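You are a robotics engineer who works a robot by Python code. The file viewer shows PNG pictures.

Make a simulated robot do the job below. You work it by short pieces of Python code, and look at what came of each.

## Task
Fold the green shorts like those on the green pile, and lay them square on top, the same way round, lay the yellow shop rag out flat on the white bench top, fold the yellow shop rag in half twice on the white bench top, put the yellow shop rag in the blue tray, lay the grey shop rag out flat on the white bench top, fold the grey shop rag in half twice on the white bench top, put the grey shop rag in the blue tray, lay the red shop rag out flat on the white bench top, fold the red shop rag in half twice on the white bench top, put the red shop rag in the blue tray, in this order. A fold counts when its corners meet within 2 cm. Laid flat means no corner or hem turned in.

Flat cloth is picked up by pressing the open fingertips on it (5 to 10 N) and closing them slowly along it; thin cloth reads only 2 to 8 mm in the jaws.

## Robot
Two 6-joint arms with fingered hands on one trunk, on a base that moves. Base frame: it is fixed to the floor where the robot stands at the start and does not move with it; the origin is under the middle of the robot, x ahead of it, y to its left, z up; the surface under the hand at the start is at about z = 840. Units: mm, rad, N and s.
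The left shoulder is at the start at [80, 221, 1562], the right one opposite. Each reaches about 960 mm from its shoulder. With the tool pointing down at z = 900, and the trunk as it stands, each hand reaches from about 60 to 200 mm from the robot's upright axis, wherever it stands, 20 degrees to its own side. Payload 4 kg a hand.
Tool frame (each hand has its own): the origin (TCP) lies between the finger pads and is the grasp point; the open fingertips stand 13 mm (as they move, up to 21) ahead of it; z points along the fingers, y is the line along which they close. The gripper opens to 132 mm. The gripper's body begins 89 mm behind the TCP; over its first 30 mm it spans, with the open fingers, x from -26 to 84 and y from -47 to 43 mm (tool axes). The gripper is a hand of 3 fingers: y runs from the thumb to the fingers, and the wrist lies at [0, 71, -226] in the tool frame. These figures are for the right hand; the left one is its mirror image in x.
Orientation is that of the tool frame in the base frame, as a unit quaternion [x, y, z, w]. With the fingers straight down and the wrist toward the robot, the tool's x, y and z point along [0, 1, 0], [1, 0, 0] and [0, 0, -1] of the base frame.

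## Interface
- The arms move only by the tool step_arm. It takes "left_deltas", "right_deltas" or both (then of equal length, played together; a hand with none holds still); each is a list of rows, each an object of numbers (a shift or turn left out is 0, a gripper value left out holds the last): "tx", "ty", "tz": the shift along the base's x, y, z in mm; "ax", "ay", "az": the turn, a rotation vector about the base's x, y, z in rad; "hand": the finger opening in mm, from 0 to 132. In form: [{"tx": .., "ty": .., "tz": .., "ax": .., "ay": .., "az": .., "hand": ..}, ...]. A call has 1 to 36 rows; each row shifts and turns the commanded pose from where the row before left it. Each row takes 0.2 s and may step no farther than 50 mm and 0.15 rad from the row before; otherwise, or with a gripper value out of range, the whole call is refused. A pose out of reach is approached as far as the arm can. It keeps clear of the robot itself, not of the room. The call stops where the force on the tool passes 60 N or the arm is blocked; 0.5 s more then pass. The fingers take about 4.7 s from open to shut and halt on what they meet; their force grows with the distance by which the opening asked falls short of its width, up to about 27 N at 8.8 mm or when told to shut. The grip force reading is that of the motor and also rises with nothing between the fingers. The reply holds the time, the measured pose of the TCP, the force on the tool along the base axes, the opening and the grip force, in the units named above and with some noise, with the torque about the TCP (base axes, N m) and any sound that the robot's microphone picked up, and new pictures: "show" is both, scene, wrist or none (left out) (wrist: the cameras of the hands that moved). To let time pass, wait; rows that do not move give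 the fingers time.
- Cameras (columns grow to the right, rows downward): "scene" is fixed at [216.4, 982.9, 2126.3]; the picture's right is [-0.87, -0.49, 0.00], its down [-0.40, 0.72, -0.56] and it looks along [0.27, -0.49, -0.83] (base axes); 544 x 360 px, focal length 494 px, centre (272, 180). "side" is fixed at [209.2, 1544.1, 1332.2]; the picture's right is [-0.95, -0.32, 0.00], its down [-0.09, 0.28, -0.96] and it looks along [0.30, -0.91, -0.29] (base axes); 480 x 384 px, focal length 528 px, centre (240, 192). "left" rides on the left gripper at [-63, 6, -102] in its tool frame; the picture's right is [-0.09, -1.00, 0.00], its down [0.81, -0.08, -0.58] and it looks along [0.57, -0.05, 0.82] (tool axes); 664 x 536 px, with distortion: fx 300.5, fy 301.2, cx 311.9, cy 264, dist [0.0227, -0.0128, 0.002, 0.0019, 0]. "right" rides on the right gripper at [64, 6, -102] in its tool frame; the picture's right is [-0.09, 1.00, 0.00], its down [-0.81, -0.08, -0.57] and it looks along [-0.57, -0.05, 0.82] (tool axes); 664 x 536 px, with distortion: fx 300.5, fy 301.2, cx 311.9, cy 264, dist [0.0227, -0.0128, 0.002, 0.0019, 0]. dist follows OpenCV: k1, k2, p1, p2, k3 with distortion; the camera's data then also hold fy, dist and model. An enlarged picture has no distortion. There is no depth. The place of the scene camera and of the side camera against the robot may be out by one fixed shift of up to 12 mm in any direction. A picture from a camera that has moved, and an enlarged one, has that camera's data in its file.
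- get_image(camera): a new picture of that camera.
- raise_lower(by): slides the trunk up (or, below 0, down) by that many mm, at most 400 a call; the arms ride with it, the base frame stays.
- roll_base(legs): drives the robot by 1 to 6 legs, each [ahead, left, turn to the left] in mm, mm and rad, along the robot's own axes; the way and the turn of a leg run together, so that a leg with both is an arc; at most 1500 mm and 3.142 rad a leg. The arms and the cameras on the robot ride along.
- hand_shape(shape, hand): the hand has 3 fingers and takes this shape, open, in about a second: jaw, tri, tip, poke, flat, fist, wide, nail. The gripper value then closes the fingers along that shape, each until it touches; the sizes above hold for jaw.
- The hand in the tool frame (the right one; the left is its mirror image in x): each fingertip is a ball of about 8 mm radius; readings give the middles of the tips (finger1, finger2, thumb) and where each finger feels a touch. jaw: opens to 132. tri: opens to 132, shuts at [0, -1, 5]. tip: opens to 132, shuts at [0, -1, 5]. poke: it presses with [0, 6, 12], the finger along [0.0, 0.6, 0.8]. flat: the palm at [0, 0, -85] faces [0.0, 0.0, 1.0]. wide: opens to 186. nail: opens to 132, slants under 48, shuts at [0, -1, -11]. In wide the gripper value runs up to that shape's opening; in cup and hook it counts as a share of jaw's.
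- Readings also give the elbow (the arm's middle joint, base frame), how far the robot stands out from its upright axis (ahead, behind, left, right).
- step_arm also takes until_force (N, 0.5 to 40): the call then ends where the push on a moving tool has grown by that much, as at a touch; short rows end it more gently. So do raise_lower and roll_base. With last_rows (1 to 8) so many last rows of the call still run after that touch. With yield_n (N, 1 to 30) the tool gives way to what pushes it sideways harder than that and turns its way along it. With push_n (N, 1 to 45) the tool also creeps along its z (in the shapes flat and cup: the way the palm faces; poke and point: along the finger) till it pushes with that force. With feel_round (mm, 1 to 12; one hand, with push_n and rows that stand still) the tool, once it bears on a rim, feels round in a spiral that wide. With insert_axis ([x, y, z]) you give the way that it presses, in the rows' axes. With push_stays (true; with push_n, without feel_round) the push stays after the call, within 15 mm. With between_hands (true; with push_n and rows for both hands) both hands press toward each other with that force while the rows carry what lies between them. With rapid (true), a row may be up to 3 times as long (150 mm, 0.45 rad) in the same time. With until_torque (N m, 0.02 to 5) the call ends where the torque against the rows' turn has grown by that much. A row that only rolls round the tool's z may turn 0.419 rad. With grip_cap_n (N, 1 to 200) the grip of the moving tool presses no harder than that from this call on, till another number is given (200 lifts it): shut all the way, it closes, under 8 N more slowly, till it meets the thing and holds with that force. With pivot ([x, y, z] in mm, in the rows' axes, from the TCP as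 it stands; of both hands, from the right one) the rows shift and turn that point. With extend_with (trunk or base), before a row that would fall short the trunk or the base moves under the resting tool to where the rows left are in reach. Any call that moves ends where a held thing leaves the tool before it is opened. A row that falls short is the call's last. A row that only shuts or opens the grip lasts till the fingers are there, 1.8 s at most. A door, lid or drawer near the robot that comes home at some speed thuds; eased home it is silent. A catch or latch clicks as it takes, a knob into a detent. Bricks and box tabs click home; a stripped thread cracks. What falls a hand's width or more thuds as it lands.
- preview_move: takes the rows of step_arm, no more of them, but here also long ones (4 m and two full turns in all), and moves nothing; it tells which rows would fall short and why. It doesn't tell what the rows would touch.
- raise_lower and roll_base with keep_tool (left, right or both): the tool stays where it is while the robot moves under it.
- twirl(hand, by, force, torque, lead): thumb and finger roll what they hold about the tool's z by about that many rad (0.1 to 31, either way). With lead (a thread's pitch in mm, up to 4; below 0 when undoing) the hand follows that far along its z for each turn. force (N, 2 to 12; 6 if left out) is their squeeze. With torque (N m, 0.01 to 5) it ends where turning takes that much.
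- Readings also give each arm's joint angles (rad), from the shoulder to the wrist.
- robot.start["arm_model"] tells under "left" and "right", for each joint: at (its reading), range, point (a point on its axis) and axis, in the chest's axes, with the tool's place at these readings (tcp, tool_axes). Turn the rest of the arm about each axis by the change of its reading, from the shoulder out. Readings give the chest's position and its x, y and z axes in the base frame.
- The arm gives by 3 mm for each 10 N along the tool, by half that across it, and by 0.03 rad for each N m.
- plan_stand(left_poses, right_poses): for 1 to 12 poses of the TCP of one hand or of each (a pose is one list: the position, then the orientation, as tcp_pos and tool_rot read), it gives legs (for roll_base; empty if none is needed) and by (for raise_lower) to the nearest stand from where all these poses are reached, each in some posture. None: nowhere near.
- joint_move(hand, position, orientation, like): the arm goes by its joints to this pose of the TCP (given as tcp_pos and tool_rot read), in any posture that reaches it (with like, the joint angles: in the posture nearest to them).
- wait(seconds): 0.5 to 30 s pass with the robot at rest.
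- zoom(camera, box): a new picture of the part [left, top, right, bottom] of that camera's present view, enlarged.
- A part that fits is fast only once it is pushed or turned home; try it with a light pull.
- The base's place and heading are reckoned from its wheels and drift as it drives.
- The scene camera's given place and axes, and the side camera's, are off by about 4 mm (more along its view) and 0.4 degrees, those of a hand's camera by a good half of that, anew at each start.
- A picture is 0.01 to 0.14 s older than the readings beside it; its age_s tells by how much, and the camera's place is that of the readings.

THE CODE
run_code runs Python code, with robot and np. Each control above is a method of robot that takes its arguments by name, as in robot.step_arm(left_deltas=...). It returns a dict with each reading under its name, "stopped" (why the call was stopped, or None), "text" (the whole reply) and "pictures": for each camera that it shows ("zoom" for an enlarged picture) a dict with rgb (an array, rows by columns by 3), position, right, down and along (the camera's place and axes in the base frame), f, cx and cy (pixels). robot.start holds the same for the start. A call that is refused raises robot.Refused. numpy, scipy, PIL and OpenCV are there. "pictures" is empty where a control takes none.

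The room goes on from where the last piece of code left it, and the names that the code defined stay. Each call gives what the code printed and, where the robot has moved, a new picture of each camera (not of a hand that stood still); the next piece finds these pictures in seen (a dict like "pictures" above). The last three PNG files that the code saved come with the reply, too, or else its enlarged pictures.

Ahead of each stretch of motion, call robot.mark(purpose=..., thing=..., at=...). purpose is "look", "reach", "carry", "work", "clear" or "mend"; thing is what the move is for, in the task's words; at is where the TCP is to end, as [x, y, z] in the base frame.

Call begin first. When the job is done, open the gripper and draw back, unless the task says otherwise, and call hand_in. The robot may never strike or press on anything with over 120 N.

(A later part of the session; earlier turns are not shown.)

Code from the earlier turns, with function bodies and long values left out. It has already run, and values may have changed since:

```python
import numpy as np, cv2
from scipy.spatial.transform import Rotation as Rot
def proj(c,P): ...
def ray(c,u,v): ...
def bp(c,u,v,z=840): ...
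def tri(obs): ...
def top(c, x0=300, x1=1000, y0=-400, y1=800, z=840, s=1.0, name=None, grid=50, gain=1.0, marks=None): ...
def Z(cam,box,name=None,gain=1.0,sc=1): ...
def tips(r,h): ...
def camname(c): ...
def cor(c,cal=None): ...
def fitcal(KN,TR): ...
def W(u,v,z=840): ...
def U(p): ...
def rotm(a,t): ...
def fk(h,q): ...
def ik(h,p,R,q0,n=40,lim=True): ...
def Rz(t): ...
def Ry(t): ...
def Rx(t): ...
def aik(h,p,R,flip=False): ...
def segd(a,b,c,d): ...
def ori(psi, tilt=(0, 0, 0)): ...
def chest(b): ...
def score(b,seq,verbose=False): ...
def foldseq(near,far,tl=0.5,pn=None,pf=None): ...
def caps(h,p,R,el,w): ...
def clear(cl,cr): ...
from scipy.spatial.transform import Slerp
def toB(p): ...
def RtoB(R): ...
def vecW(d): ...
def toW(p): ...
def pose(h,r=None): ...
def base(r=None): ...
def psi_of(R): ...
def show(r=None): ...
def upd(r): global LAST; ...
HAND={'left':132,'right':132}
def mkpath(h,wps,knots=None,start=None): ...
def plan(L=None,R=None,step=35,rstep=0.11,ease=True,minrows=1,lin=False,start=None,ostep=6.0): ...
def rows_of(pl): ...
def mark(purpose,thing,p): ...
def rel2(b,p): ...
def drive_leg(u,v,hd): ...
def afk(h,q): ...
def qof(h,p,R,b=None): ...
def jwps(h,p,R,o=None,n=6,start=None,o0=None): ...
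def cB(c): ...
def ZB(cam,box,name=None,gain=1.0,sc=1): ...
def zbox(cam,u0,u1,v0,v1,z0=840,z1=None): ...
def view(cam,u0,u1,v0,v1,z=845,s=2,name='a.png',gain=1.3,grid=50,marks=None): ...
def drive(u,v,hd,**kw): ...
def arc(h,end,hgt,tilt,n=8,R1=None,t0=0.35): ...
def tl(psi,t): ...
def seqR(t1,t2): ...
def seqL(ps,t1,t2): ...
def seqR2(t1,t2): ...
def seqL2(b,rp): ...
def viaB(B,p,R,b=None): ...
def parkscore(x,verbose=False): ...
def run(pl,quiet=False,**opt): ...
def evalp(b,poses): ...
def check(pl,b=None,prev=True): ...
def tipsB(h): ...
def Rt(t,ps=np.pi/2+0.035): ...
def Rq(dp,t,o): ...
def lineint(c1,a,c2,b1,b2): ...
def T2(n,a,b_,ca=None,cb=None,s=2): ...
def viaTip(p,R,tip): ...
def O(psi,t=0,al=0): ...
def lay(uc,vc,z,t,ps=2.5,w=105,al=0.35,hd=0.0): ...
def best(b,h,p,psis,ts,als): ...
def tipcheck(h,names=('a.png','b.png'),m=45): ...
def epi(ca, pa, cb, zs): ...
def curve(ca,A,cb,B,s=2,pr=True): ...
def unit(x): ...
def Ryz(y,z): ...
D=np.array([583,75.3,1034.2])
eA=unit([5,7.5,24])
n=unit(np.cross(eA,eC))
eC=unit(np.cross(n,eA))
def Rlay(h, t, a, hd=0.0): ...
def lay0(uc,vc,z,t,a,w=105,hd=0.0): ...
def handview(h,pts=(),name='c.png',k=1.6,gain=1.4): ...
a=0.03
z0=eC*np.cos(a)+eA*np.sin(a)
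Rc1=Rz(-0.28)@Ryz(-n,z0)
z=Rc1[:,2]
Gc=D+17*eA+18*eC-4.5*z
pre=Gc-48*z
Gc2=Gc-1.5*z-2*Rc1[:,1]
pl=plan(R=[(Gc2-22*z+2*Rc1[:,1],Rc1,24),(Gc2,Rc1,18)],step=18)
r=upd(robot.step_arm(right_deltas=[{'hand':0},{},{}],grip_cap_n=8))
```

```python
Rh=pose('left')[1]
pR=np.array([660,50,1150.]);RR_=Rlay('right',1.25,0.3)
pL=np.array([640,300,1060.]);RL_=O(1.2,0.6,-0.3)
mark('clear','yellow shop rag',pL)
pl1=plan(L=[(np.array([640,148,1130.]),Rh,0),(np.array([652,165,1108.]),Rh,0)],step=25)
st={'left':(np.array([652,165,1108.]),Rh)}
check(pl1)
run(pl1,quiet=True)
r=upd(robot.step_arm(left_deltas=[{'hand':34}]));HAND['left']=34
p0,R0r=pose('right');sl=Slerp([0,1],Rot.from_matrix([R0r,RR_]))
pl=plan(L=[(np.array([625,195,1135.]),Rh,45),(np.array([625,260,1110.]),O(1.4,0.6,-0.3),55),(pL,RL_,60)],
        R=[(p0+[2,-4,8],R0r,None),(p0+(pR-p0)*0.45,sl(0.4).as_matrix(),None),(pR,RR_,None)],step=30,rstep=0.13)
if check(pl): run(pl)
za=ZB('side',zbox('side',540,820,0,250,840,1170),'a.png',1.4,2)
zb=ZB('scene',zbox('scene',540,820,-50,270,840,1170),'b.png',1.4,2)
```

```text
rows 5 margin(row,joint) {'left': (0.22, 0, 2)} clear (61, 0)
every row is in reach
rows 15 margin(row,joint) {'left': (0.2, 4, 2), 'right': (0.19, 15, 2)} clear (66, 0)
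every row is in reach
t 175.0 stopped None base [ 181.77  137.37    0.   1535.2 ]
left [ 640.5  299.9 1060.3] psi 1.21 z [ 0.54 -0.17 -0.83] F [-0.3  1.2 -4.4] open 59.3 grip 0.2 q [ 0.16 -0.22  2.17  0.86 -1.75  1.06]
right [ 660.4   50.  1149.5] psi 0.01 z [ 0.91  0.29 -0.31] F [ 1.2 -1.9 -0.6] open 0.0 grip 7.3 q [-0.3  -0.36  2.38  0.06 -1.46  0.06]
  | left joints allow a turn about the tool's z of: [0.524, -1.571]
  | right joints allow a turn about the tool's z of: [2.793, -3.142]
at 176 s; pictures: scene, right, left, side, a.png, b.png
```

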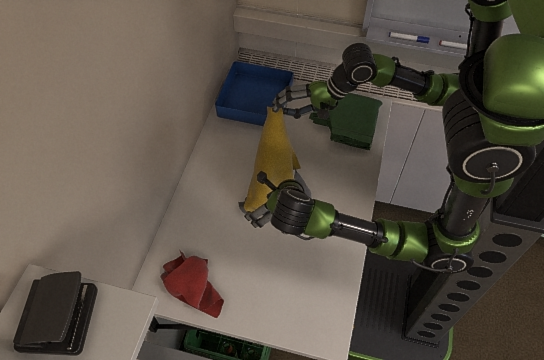

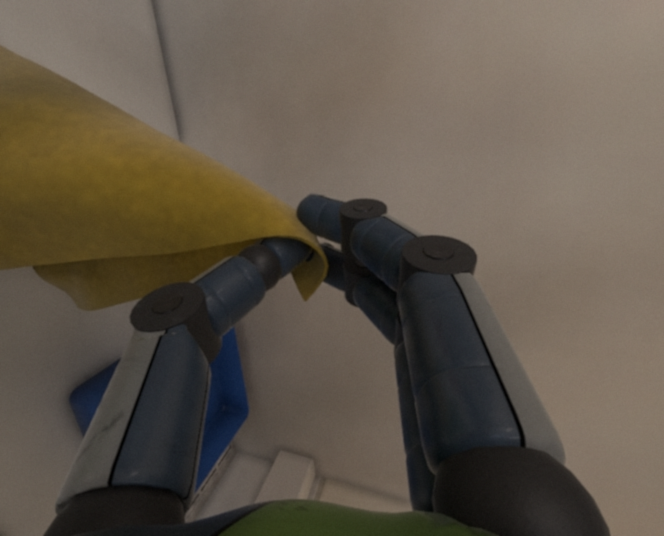

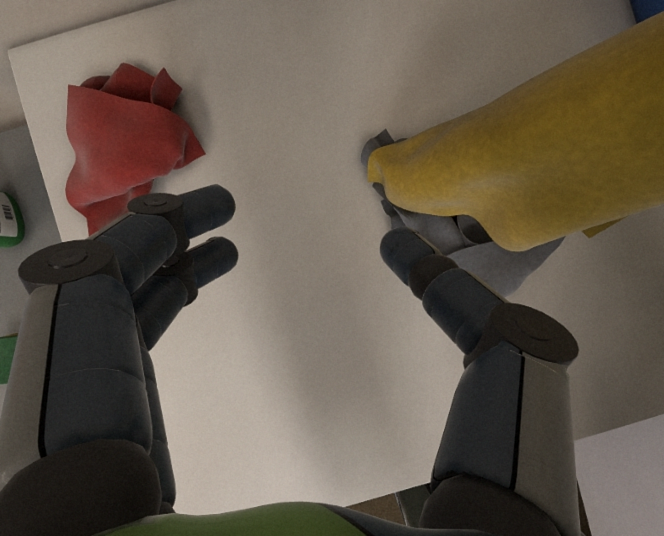

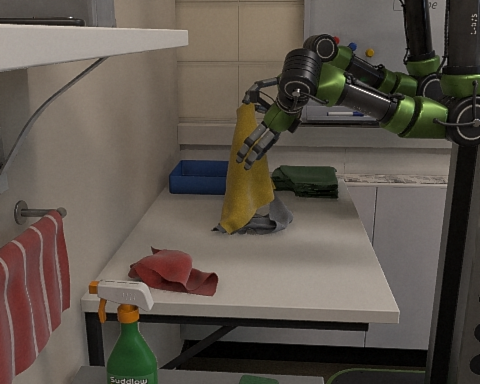

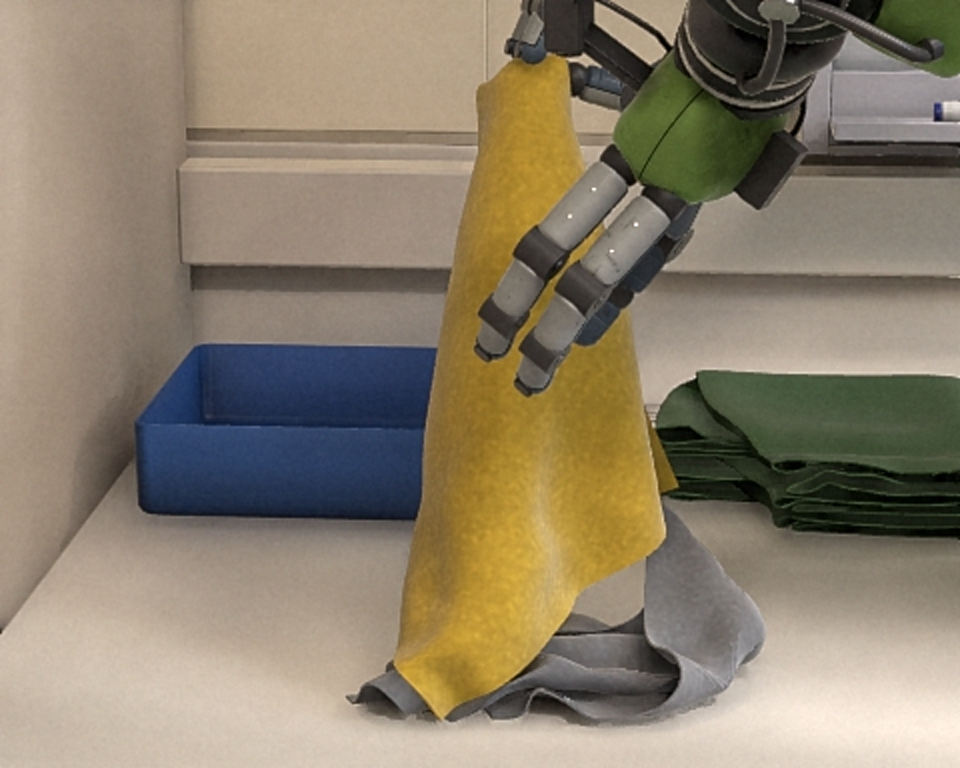

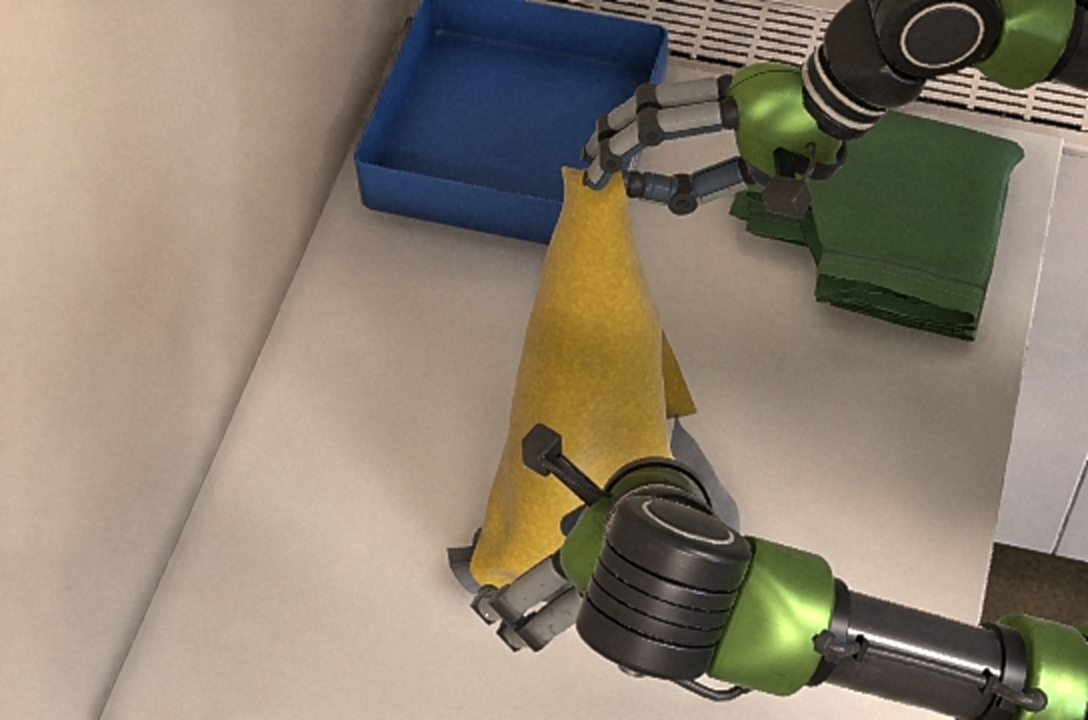

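```python
za=ZB('side',zbox('side',540,680,80,200,840,950),'a.png',1.5,2)
zl=ZB('left',[430,150,664,330],'b.png',1.8,2)
zb=ZB('scene',zbox('scene',540,680,40,220,840,950),'c.png',1.5,2)
print(zl['rgb'].shape)
```

```text
(536, 664, 3)
at 177 s; pictures: a.png, b.png, c.png
```

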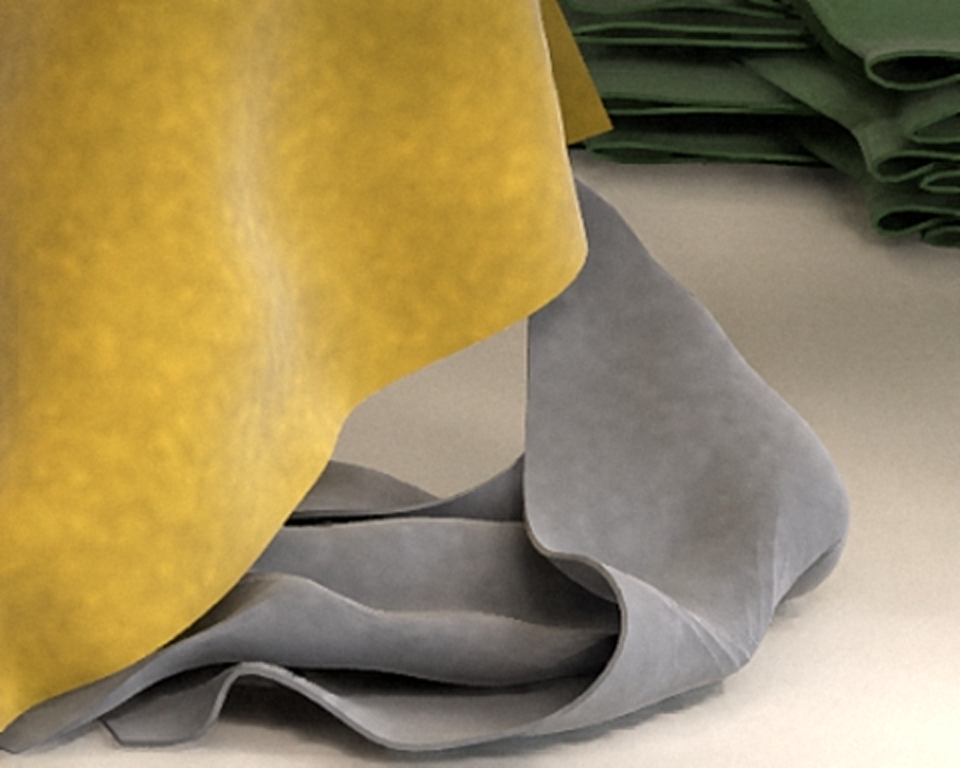

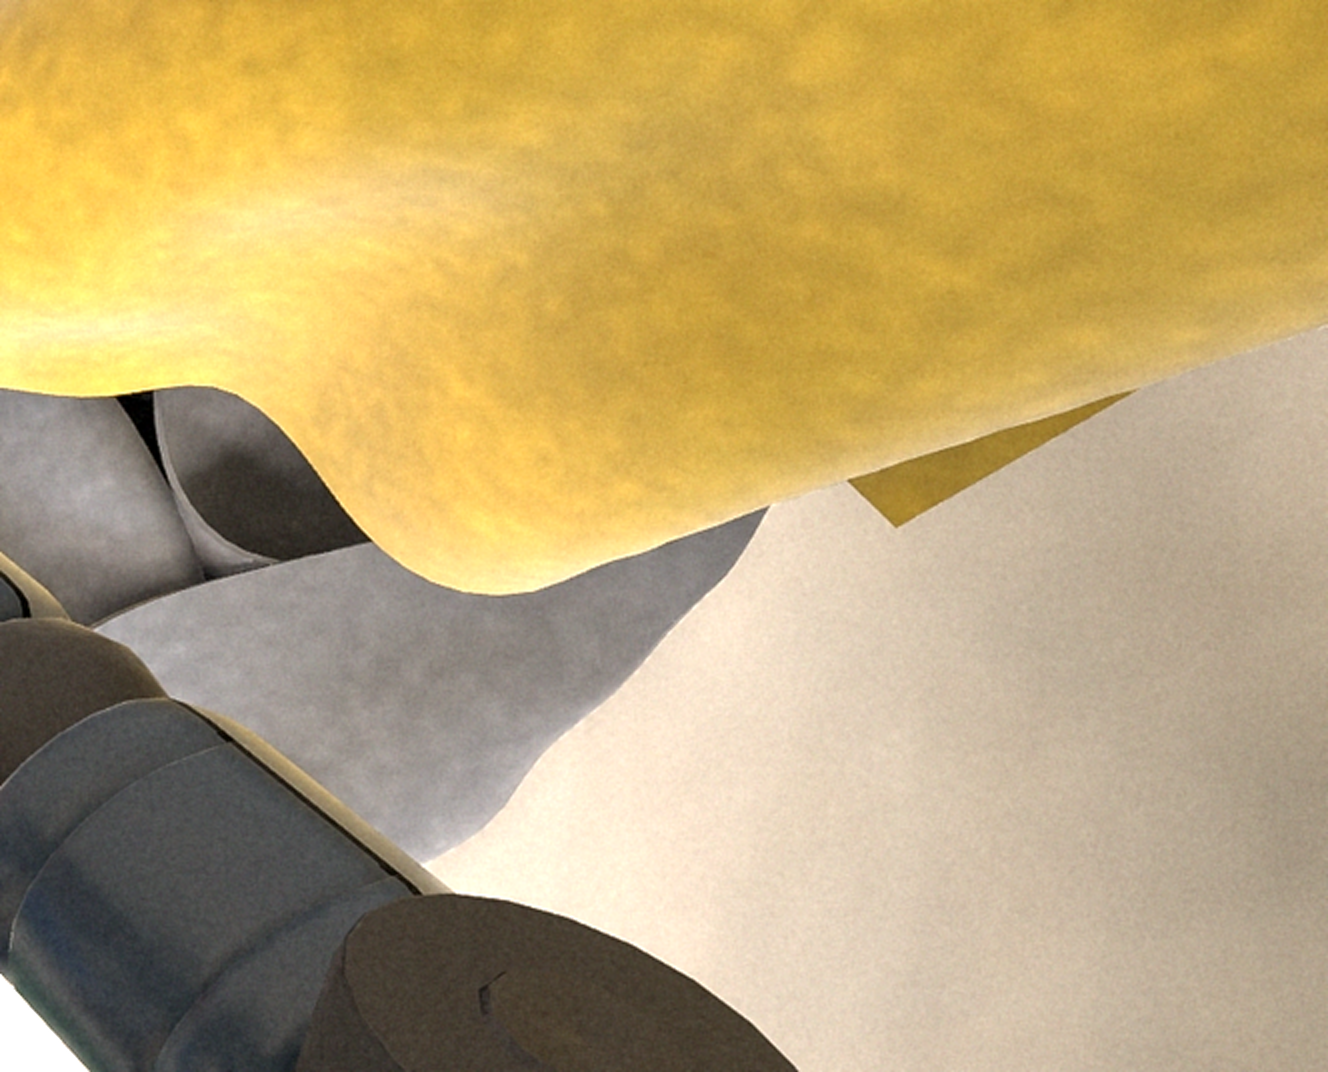

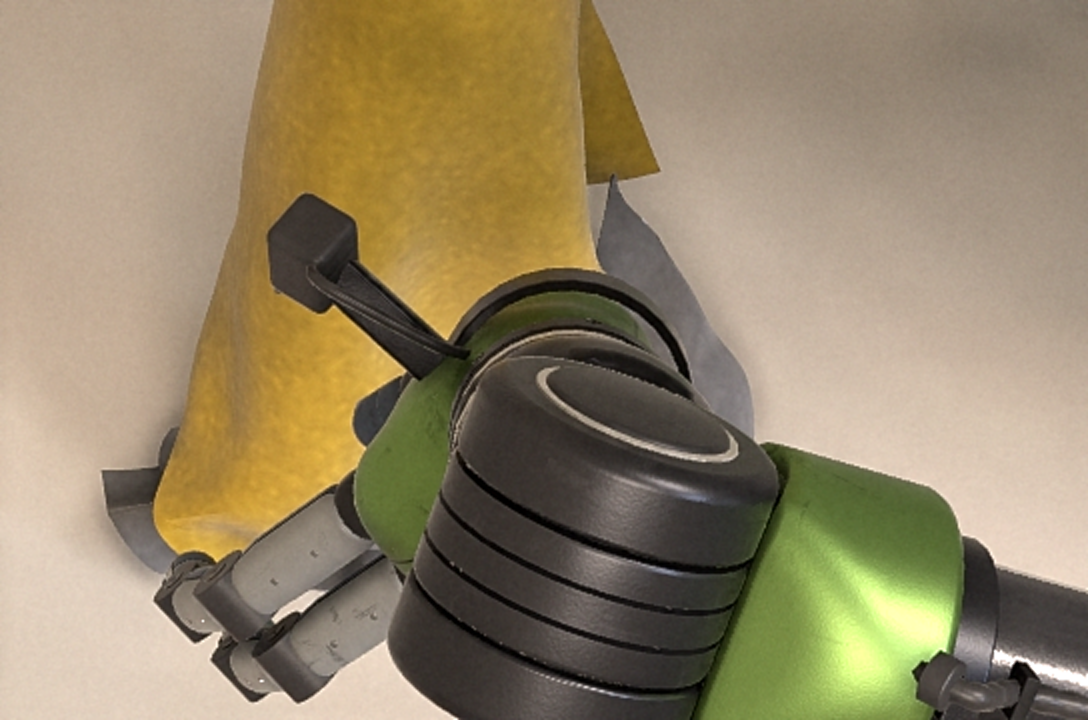

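```python
print(tri([(za,611/2,128/2),(zb,660/2,171/2),(zl,897/2,527/2)]))
print('sil');curve(za,[(600,195),(680,285),(750,375),(820,440),(850,510)],zb,[(613,177),(625,205),(660,240),(700,310),(740,365),(753,410),(752,435)])
print('edge');curve(za,[(528,320),(526,420),(524,510),(545,553),(605,565),(622,620)],zl,[(370,542),(280,560),(200,582),(140,602),(95,627),(40,660)])
print(bp(za,390/2,748/2,841),bp(za,745/2,665/2,845),bp(za,820/2,590/2,841),bp(za,120/2,745/2,841))
```

```text
(array([586.8,  68.7, 923.7]), [0.3, 0.3, 0.4])
sil
[600.0, 195.0] [[589.0, 83.4, 914.1]]
[680.0, 285.0] [[572.7, 91.8, 898.4]]
[750.0, 375.0] [[558.4, 99.6, 882.4]]
[820.0, 440.0] [[544.6, 113.1, 873.8]]
[850.0, 510.0] []
edge
[528.0, 320.0] []
[526.0, 420.0] [[602.4, 125.4, 880.6], [601.8, 185.9, 901.3]]
[524.0, 510.0] [[602.2, 143.8, 868.5], [602.1, 159.8, 874.2]]
[545.0, 553.0] [[598.3, 102.4, 844.7], [597.8, 174.2, 870.8]]
[605.0, 565.0] []
[622.0, 620.0] []
[625.8 201.4 841. ] [559.1 163.  845. ] [543.4 109.4 841. ] [676.4 203.8 841. ]
at 177 s; pictures: none, as the robot has not moved
```

```python
Rgy=O(2.2,0.25,-0.6);Gy=np.array([566,150,861.5])
mark('mend','grey shop rag',Gy)
pl=plan(L=[(np.array([575,245,985.]),O(1.8,0.4,-0.5),56),(Gy+[-16,18,45],Rgy,54),(Gy,Rgy,54)],step=32)
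if check(pl):
    run(pl)
    handview('left',[Gy])
    za=ZB('side',zbox('side',520,680,80,200,840,950),'a.png',1.5,2)
```

```text
rows 14 margin(row,joint) {'left': (0.26, 0, 4)} clear (113, 10)
every row is in reach
t 180.2 stopped None base [ 180.63  137.35    0.   1535.3 ]
left [565.  149.7 862.9] psi 2.2 z [ 0.2  -0.13 -0.97] F [-0.9  3.5 -2.8] open 53.6 grip 0.1 q [-0.51 -0.31  1.7   0.56 -0.56  2.34]
right [ 659.7   50.4 1149.8] psi 0.01 z [ 0.91  0.29 -0.3 ] F [ 1.6 -2.  -0.1] open 0.0 grip 8.3 q [-0.31 -0.36  2.38  0.06 -1.46  0.06]
  | left_touch: [-, [15.1, 35.8, 13.6], -]
  | left joints allow a turn about the tool's z of: [5.76, -0.175]
at 180 s; pictures: scene, left, side, c.png, a.png
```

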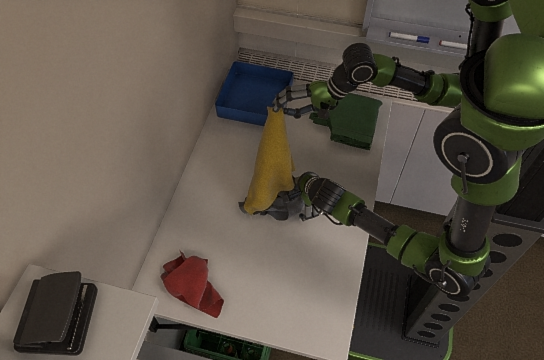

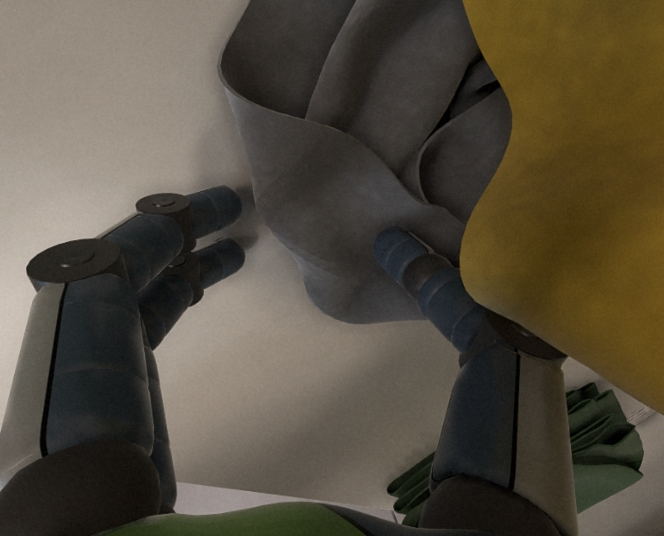

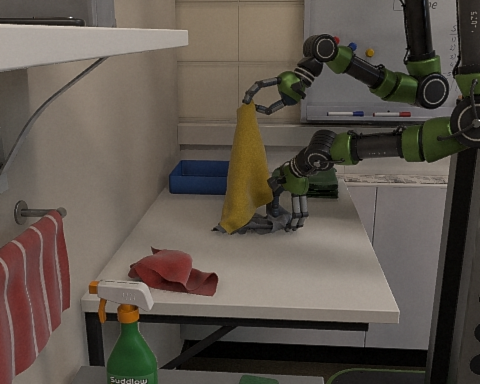

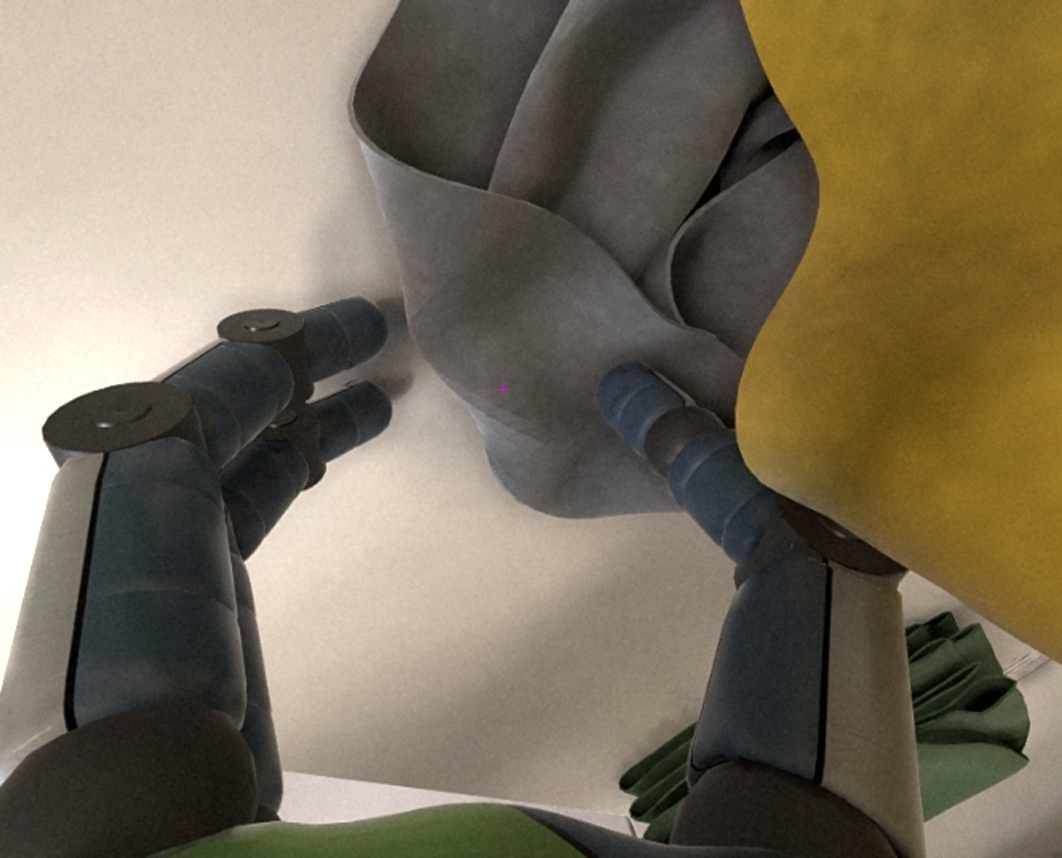

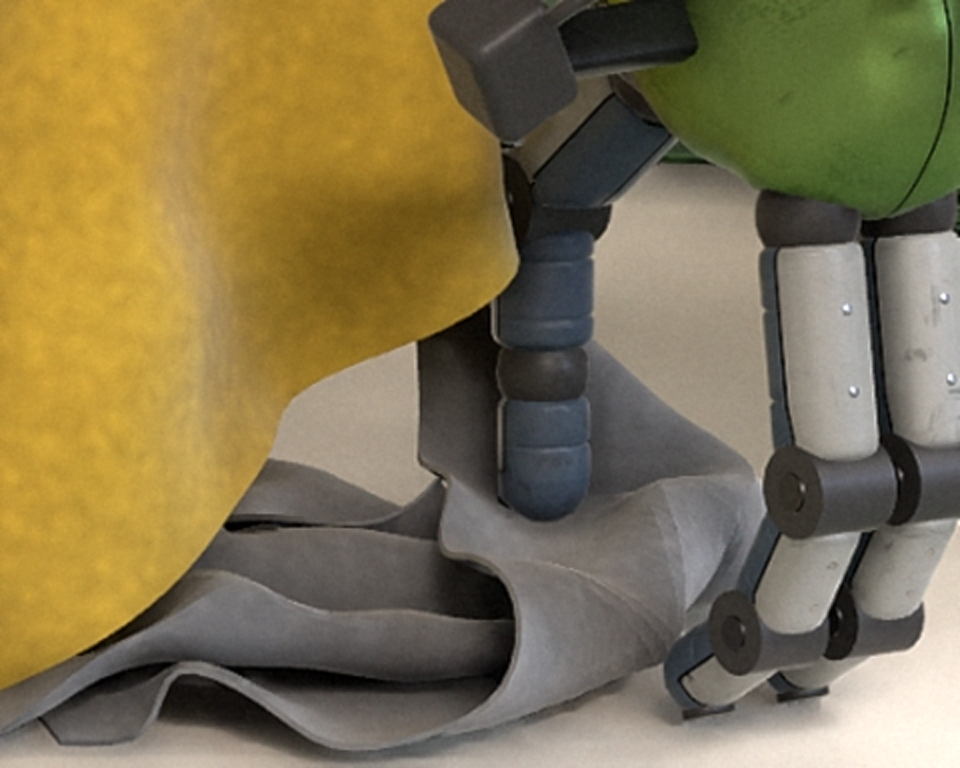

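```python
Rgy2=O(2.2,0.06,-0.6);Gy2=np.array([565,150,856.])
pl=plan(L=[(Gy2,Rgy2,54),(Gy2,Rgy2,24)],step=10,rstep=0.08,ease=False,lin=True,start={'left':(Gy,Rgy)})
if check(pl):
    run(pl,grip_cap_n=12)
    r=upd(robot.step_arm(left_deltas=[{'hand':0},{},{}],grip_cap_n=12));HAND['left']=0;show();print(r['left_fingertips'])
    handview('left',[Gy])
```

```text
rows 8 margin(row,joint) {'left': (0.5, 3, 5)} clear (104, 8)
every row is in reach
t 182.9 stopped None base [ 181.6  137.1    0.  1535.2]
left [564.  150.2 856.6] psi 2.21 z [ 0.05 -0.03 -1.  ] F [-0.6  2.2 -5.4] open 19.1 grip 2.1 q [-0.52 -0.22  1.66  0.39 -0.76  2.53]
right [ 660.3   50.2 1149.5] psi 0.01 z [ 0.91  0.29 -0.31] F [ 1.5 -2.   0. ] open 0.0 grip 8.0 q [-0.31 -0.36  2.38  0.06 -1.46  0.06]
  | left joints allow a turn about the tool's z of: [2.269, -0.175]
t 184.4 stopped None base [ 181.7   137.08    0.   1535.2 ]
left [564.1 150.2 856.6] psi 2.21 z [ 0.05 -0.03 -1.  ] F [ 0.3  2.4 -5.8] open 8.5 grip 12.3 q [-0.52 -0.22  1.66  0.39 -0.76  2.53]
right [ 660.3   50.2 1149.5] psi 0.01 z [ 0.91  0.29 -0.31] F [ 1.4 -1.9 -0.7] open 0.0 grip 7.7 q [-0.31 -0.36  2.38  0.06 -1.46  0.06]
  | left joints allow a turn about the tool's z of: [2.269, -0.175]
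[[-12.0, 7.0, 3.4], [11.5, 6.6, 2.8], [0.1, -6.7, 0.6]]
at 184 s; pictures: scene, left, side, c.png
```

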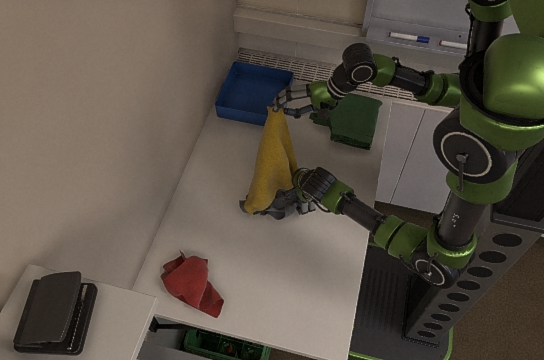

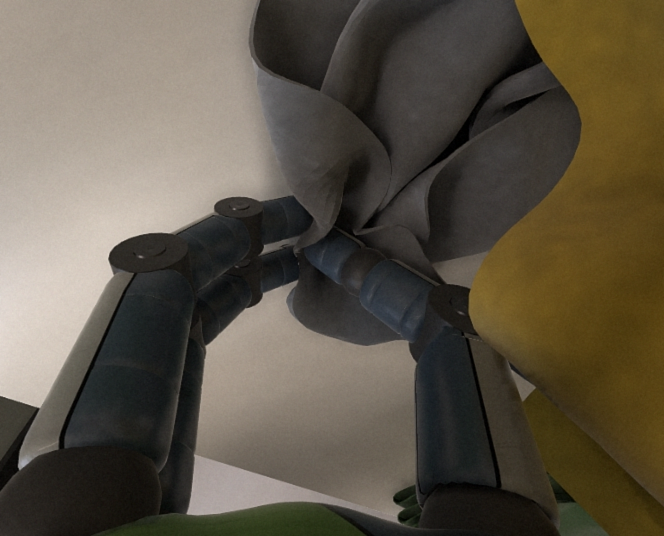

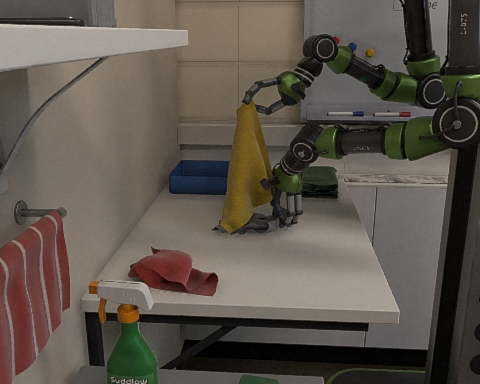

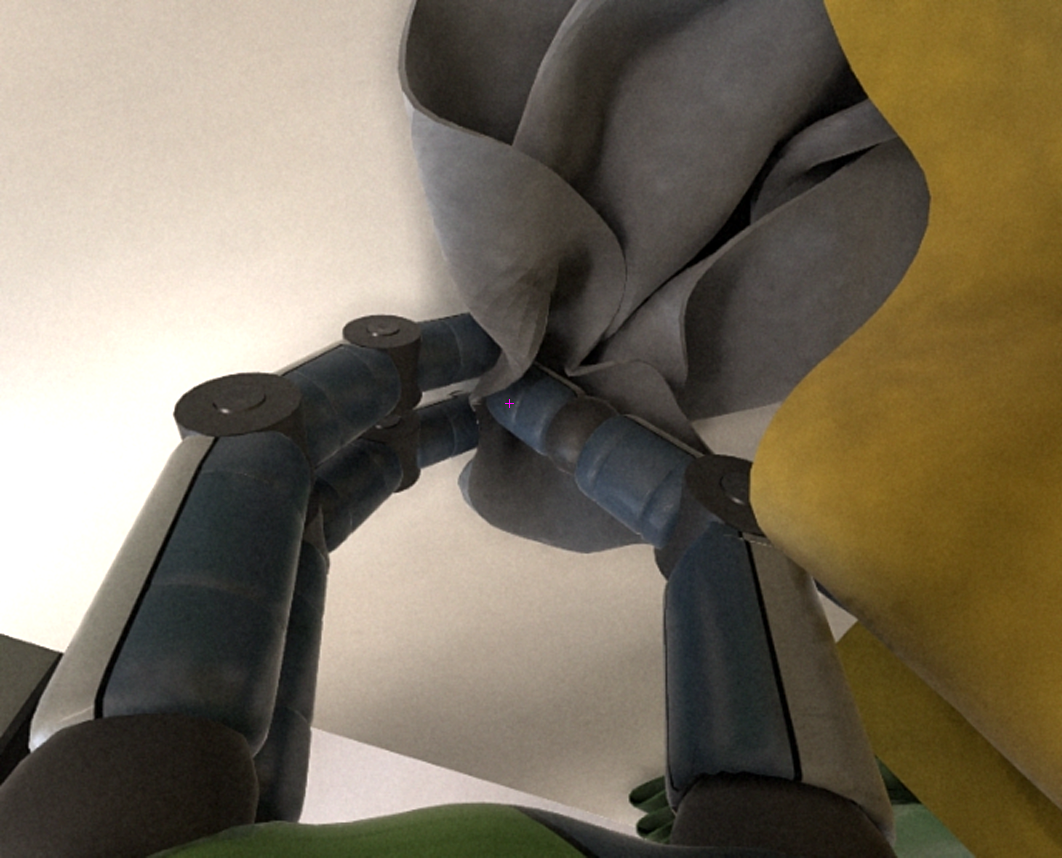

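```python
Pp=np.array([552,272,872.]);Rp=O(2.1,0.2,-0.8)
mark('mend','grey shop rag',Pp)
pl=plan(L=[(np.array([561,185,866.]),Rgy2,None),(Pp,Rp,None)],step=15,ease=False)
if check(pl):
    r=run(pl,until_force=7)
    za=ZB('side',zbox('side',520,760,50,260,840,1170),'a.png',1.4,2)
    zb=ZB('scene',zbox('scene',520,760,0,300,840,1170),'b.png',1.4,2)
```

```text
rows 9 margin(row,joint) {'left': (0.31, 9, 1)} clear (104, 0)
every row is in reach
DID NOT ARRIVE
t 189.8 stopped stopped in row 9 (left hand): the force on the tool changed by as much as was asked; the commanded pose now lies on the row's line, as far along as the tool got base [ 181.46  137.35    0.   1535.2 ]
left [553.9 259.5 874.3] psi 2.1 z [ 0.13 -0.13 -0.98] F [ 1.2 -3.1  4.7] open 6.2 grip 11.8 q [-0.04 -0.38  1.8   0.84 -1.    1.81]
right [ 659.    51.6 1147.2] psi 0.02 z [ 0.91  0.29 -0.31] F [ 0.5  0.6 -3.9] open 0.0 grip 8.4 q [-0.31 -0.36  2.38  0.06 -1.45  0.07]
  | left joints allow a turn about the tool's z of: [1.745, -0.698]
  | stopped in row 9 (left hand): the force on the tool changed by as much as was asked; the commanded pose now lies on the row's line, as far along as the tool got
at 191 s; pictures: scene, left, side, a.png, b.png
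```

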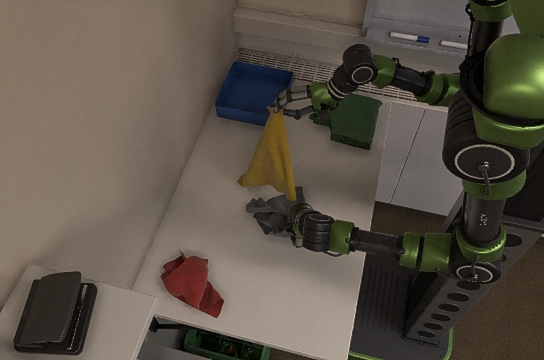

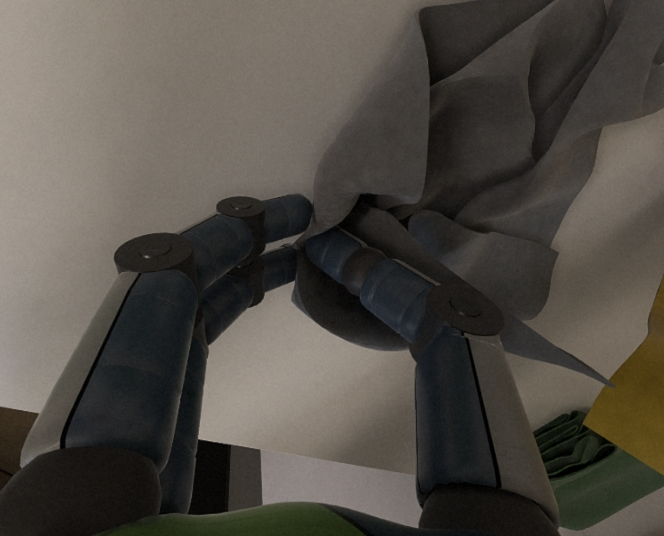

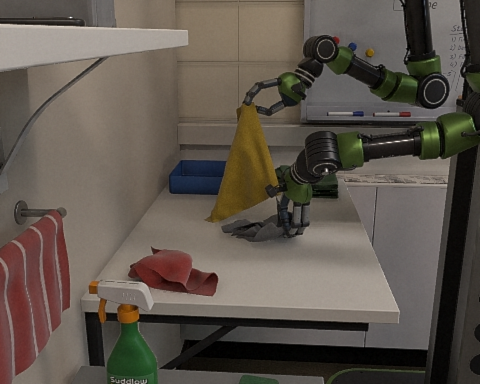

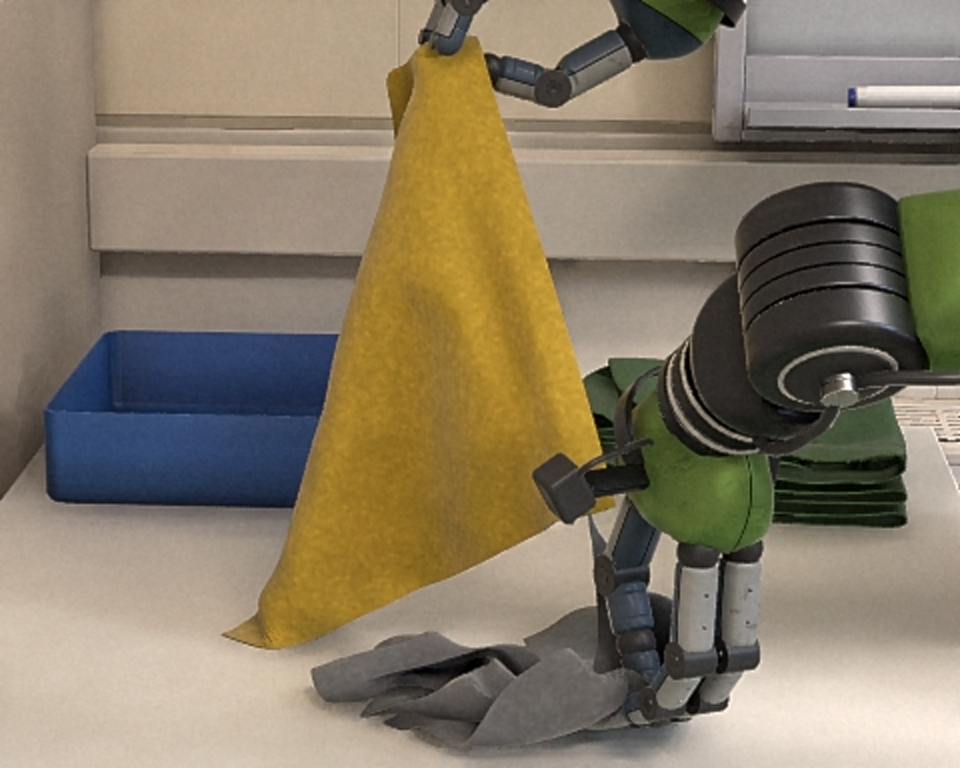

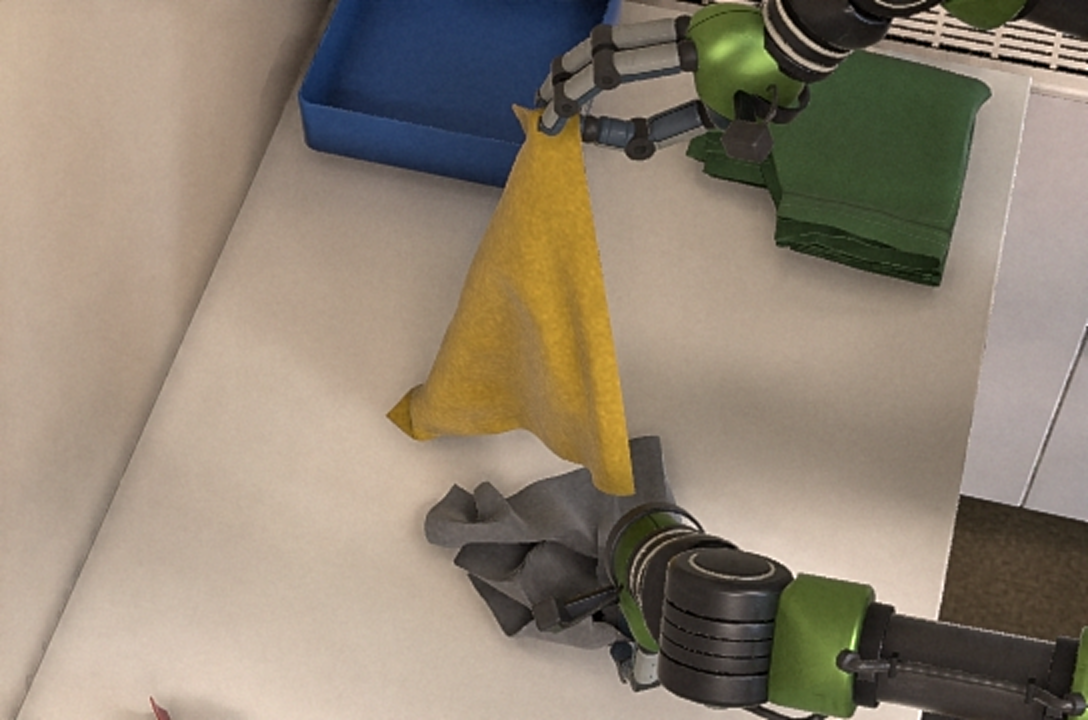

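```python
zl=ZB('left',[560,340,664,424],'a.png',2.0,1.5)
zs=ZB('side',zbox('side',580,610,170,190,915,950),'b.png',1.6,2)
print(zs['f'])
```

```text
8440.3
at 192 s; pictures: a.png, b.png
```

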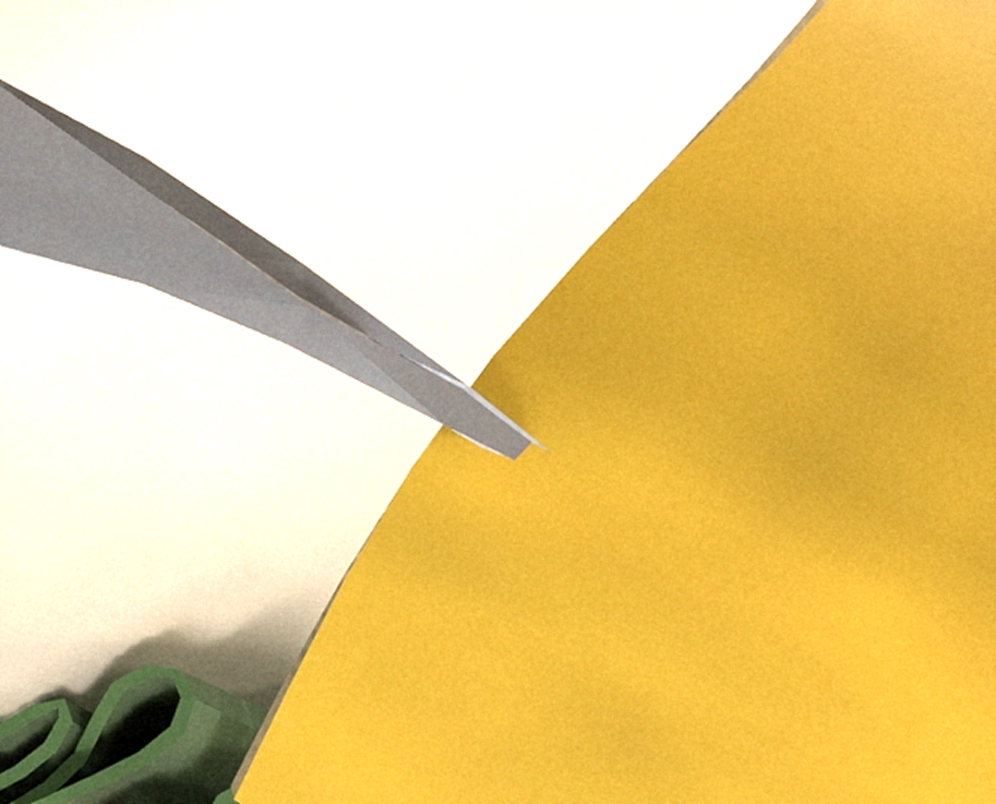

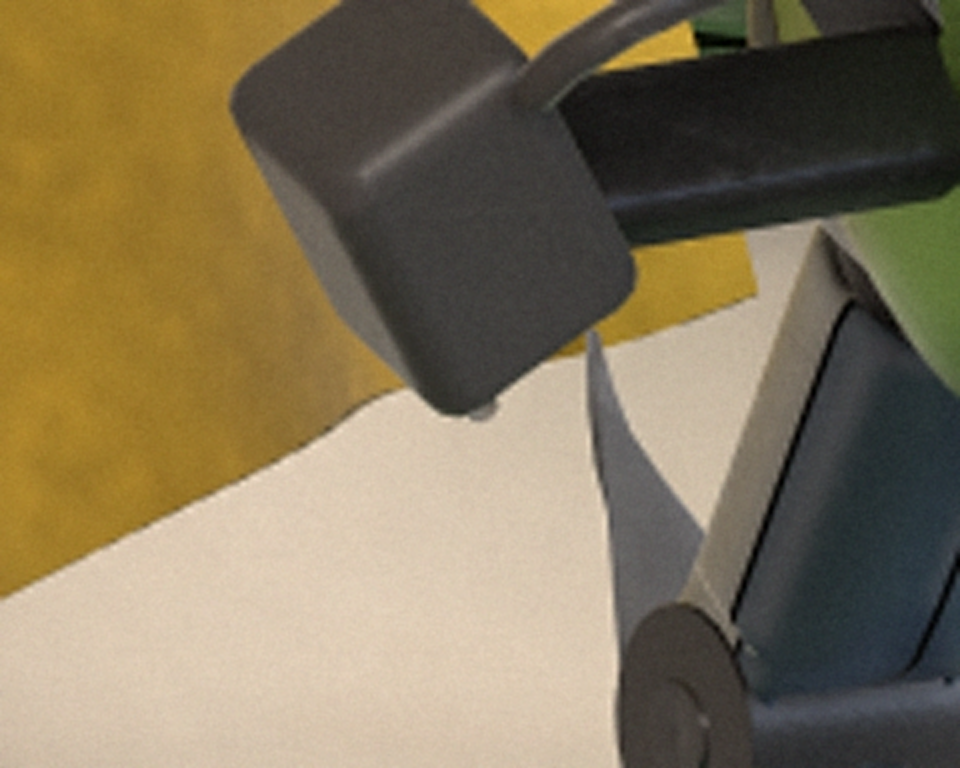

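```python
pR0,RR0=pose('right');pL0,RL0=pose('left');dr=unit(pR0-pL0)
mark('mend','yellow shop rag',pR0+40*dr)
r=upd(robot.step_arm(left_deltas=[{},{}],right_deltas=[{},{}],grip_cap_n=24));show()
pl=plan(R=[(pR0+40*dr,RR0,None)],step=5,ease=False,lin=True)
if check(pl):
    r=run(pl,until_force=12)
    zl=ZB('left',[480,280,664,460],'a.png',1.8,1.2)
```

```text
t 192.6 stopped None base [ 181.46  137.35    0.   1535.2 ]
left [553.9 259.5 873.2] psi 2.1 z [ 0.12 -0.13 -0.98] F [ 1.3 -3.2  5.4] open 6.0 grip 23.9 q [-0.04 -0.38  1.8   0.83 -1.01  1.82]
right [ 658.9   51.7 1146.9] psi 0.02 z [ 0.91  0.29 -0.31] F [-0.   1.  -4.5] open 0.0 grip 23.8 q [-0.31 -0.36  2.38  0.06 -1.45  0.07]
  | left joints allow a turn about the tool's z of: [1.745, -0.698]
  | right joints allow a turn about the tool's z of: [2.793, -3.142]
rows 9 margin(row,joint) {'right': (0.14, 9, 2)} clear (195, 0)
every row is in reach
DID NOT ARRIVE
t 194.8 stopped stopped in row 8 (right hand): the force on the tool changed by as much as was asked; the commanded pose now lies on the row's line, as far along as the tool got base [ 181.34  137.28    0.   1535.2 ]
left [557.6 256.3 880.7] psi 2.1 z [ 0.13 -0.14 -0.98] F [ 2.  -5.   8.6] open 6.2 grip 23.7 q [-0.04 -0.38  1.81  0.85 -1.01  1.82]
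right [ 663.9   41.5 1158.8] psi 0.04 z [ 0.9   0.29 -0.32] F [-2.4  5.1 -8.7] open 0.0 grip 23.7 q [-0.26 -0.34  2.4   0.08 -1.51  0.02]
  | right joints allow a turn about the tool's z of: [2.793, -2.967]
  | stopped in row 8 (right hand): the force on the tool changed by as much as was asked; the commanded pose now lies on the row's line, as far along as the tool got
at 195 s; pictures: scene, right, left, side, a.png
```

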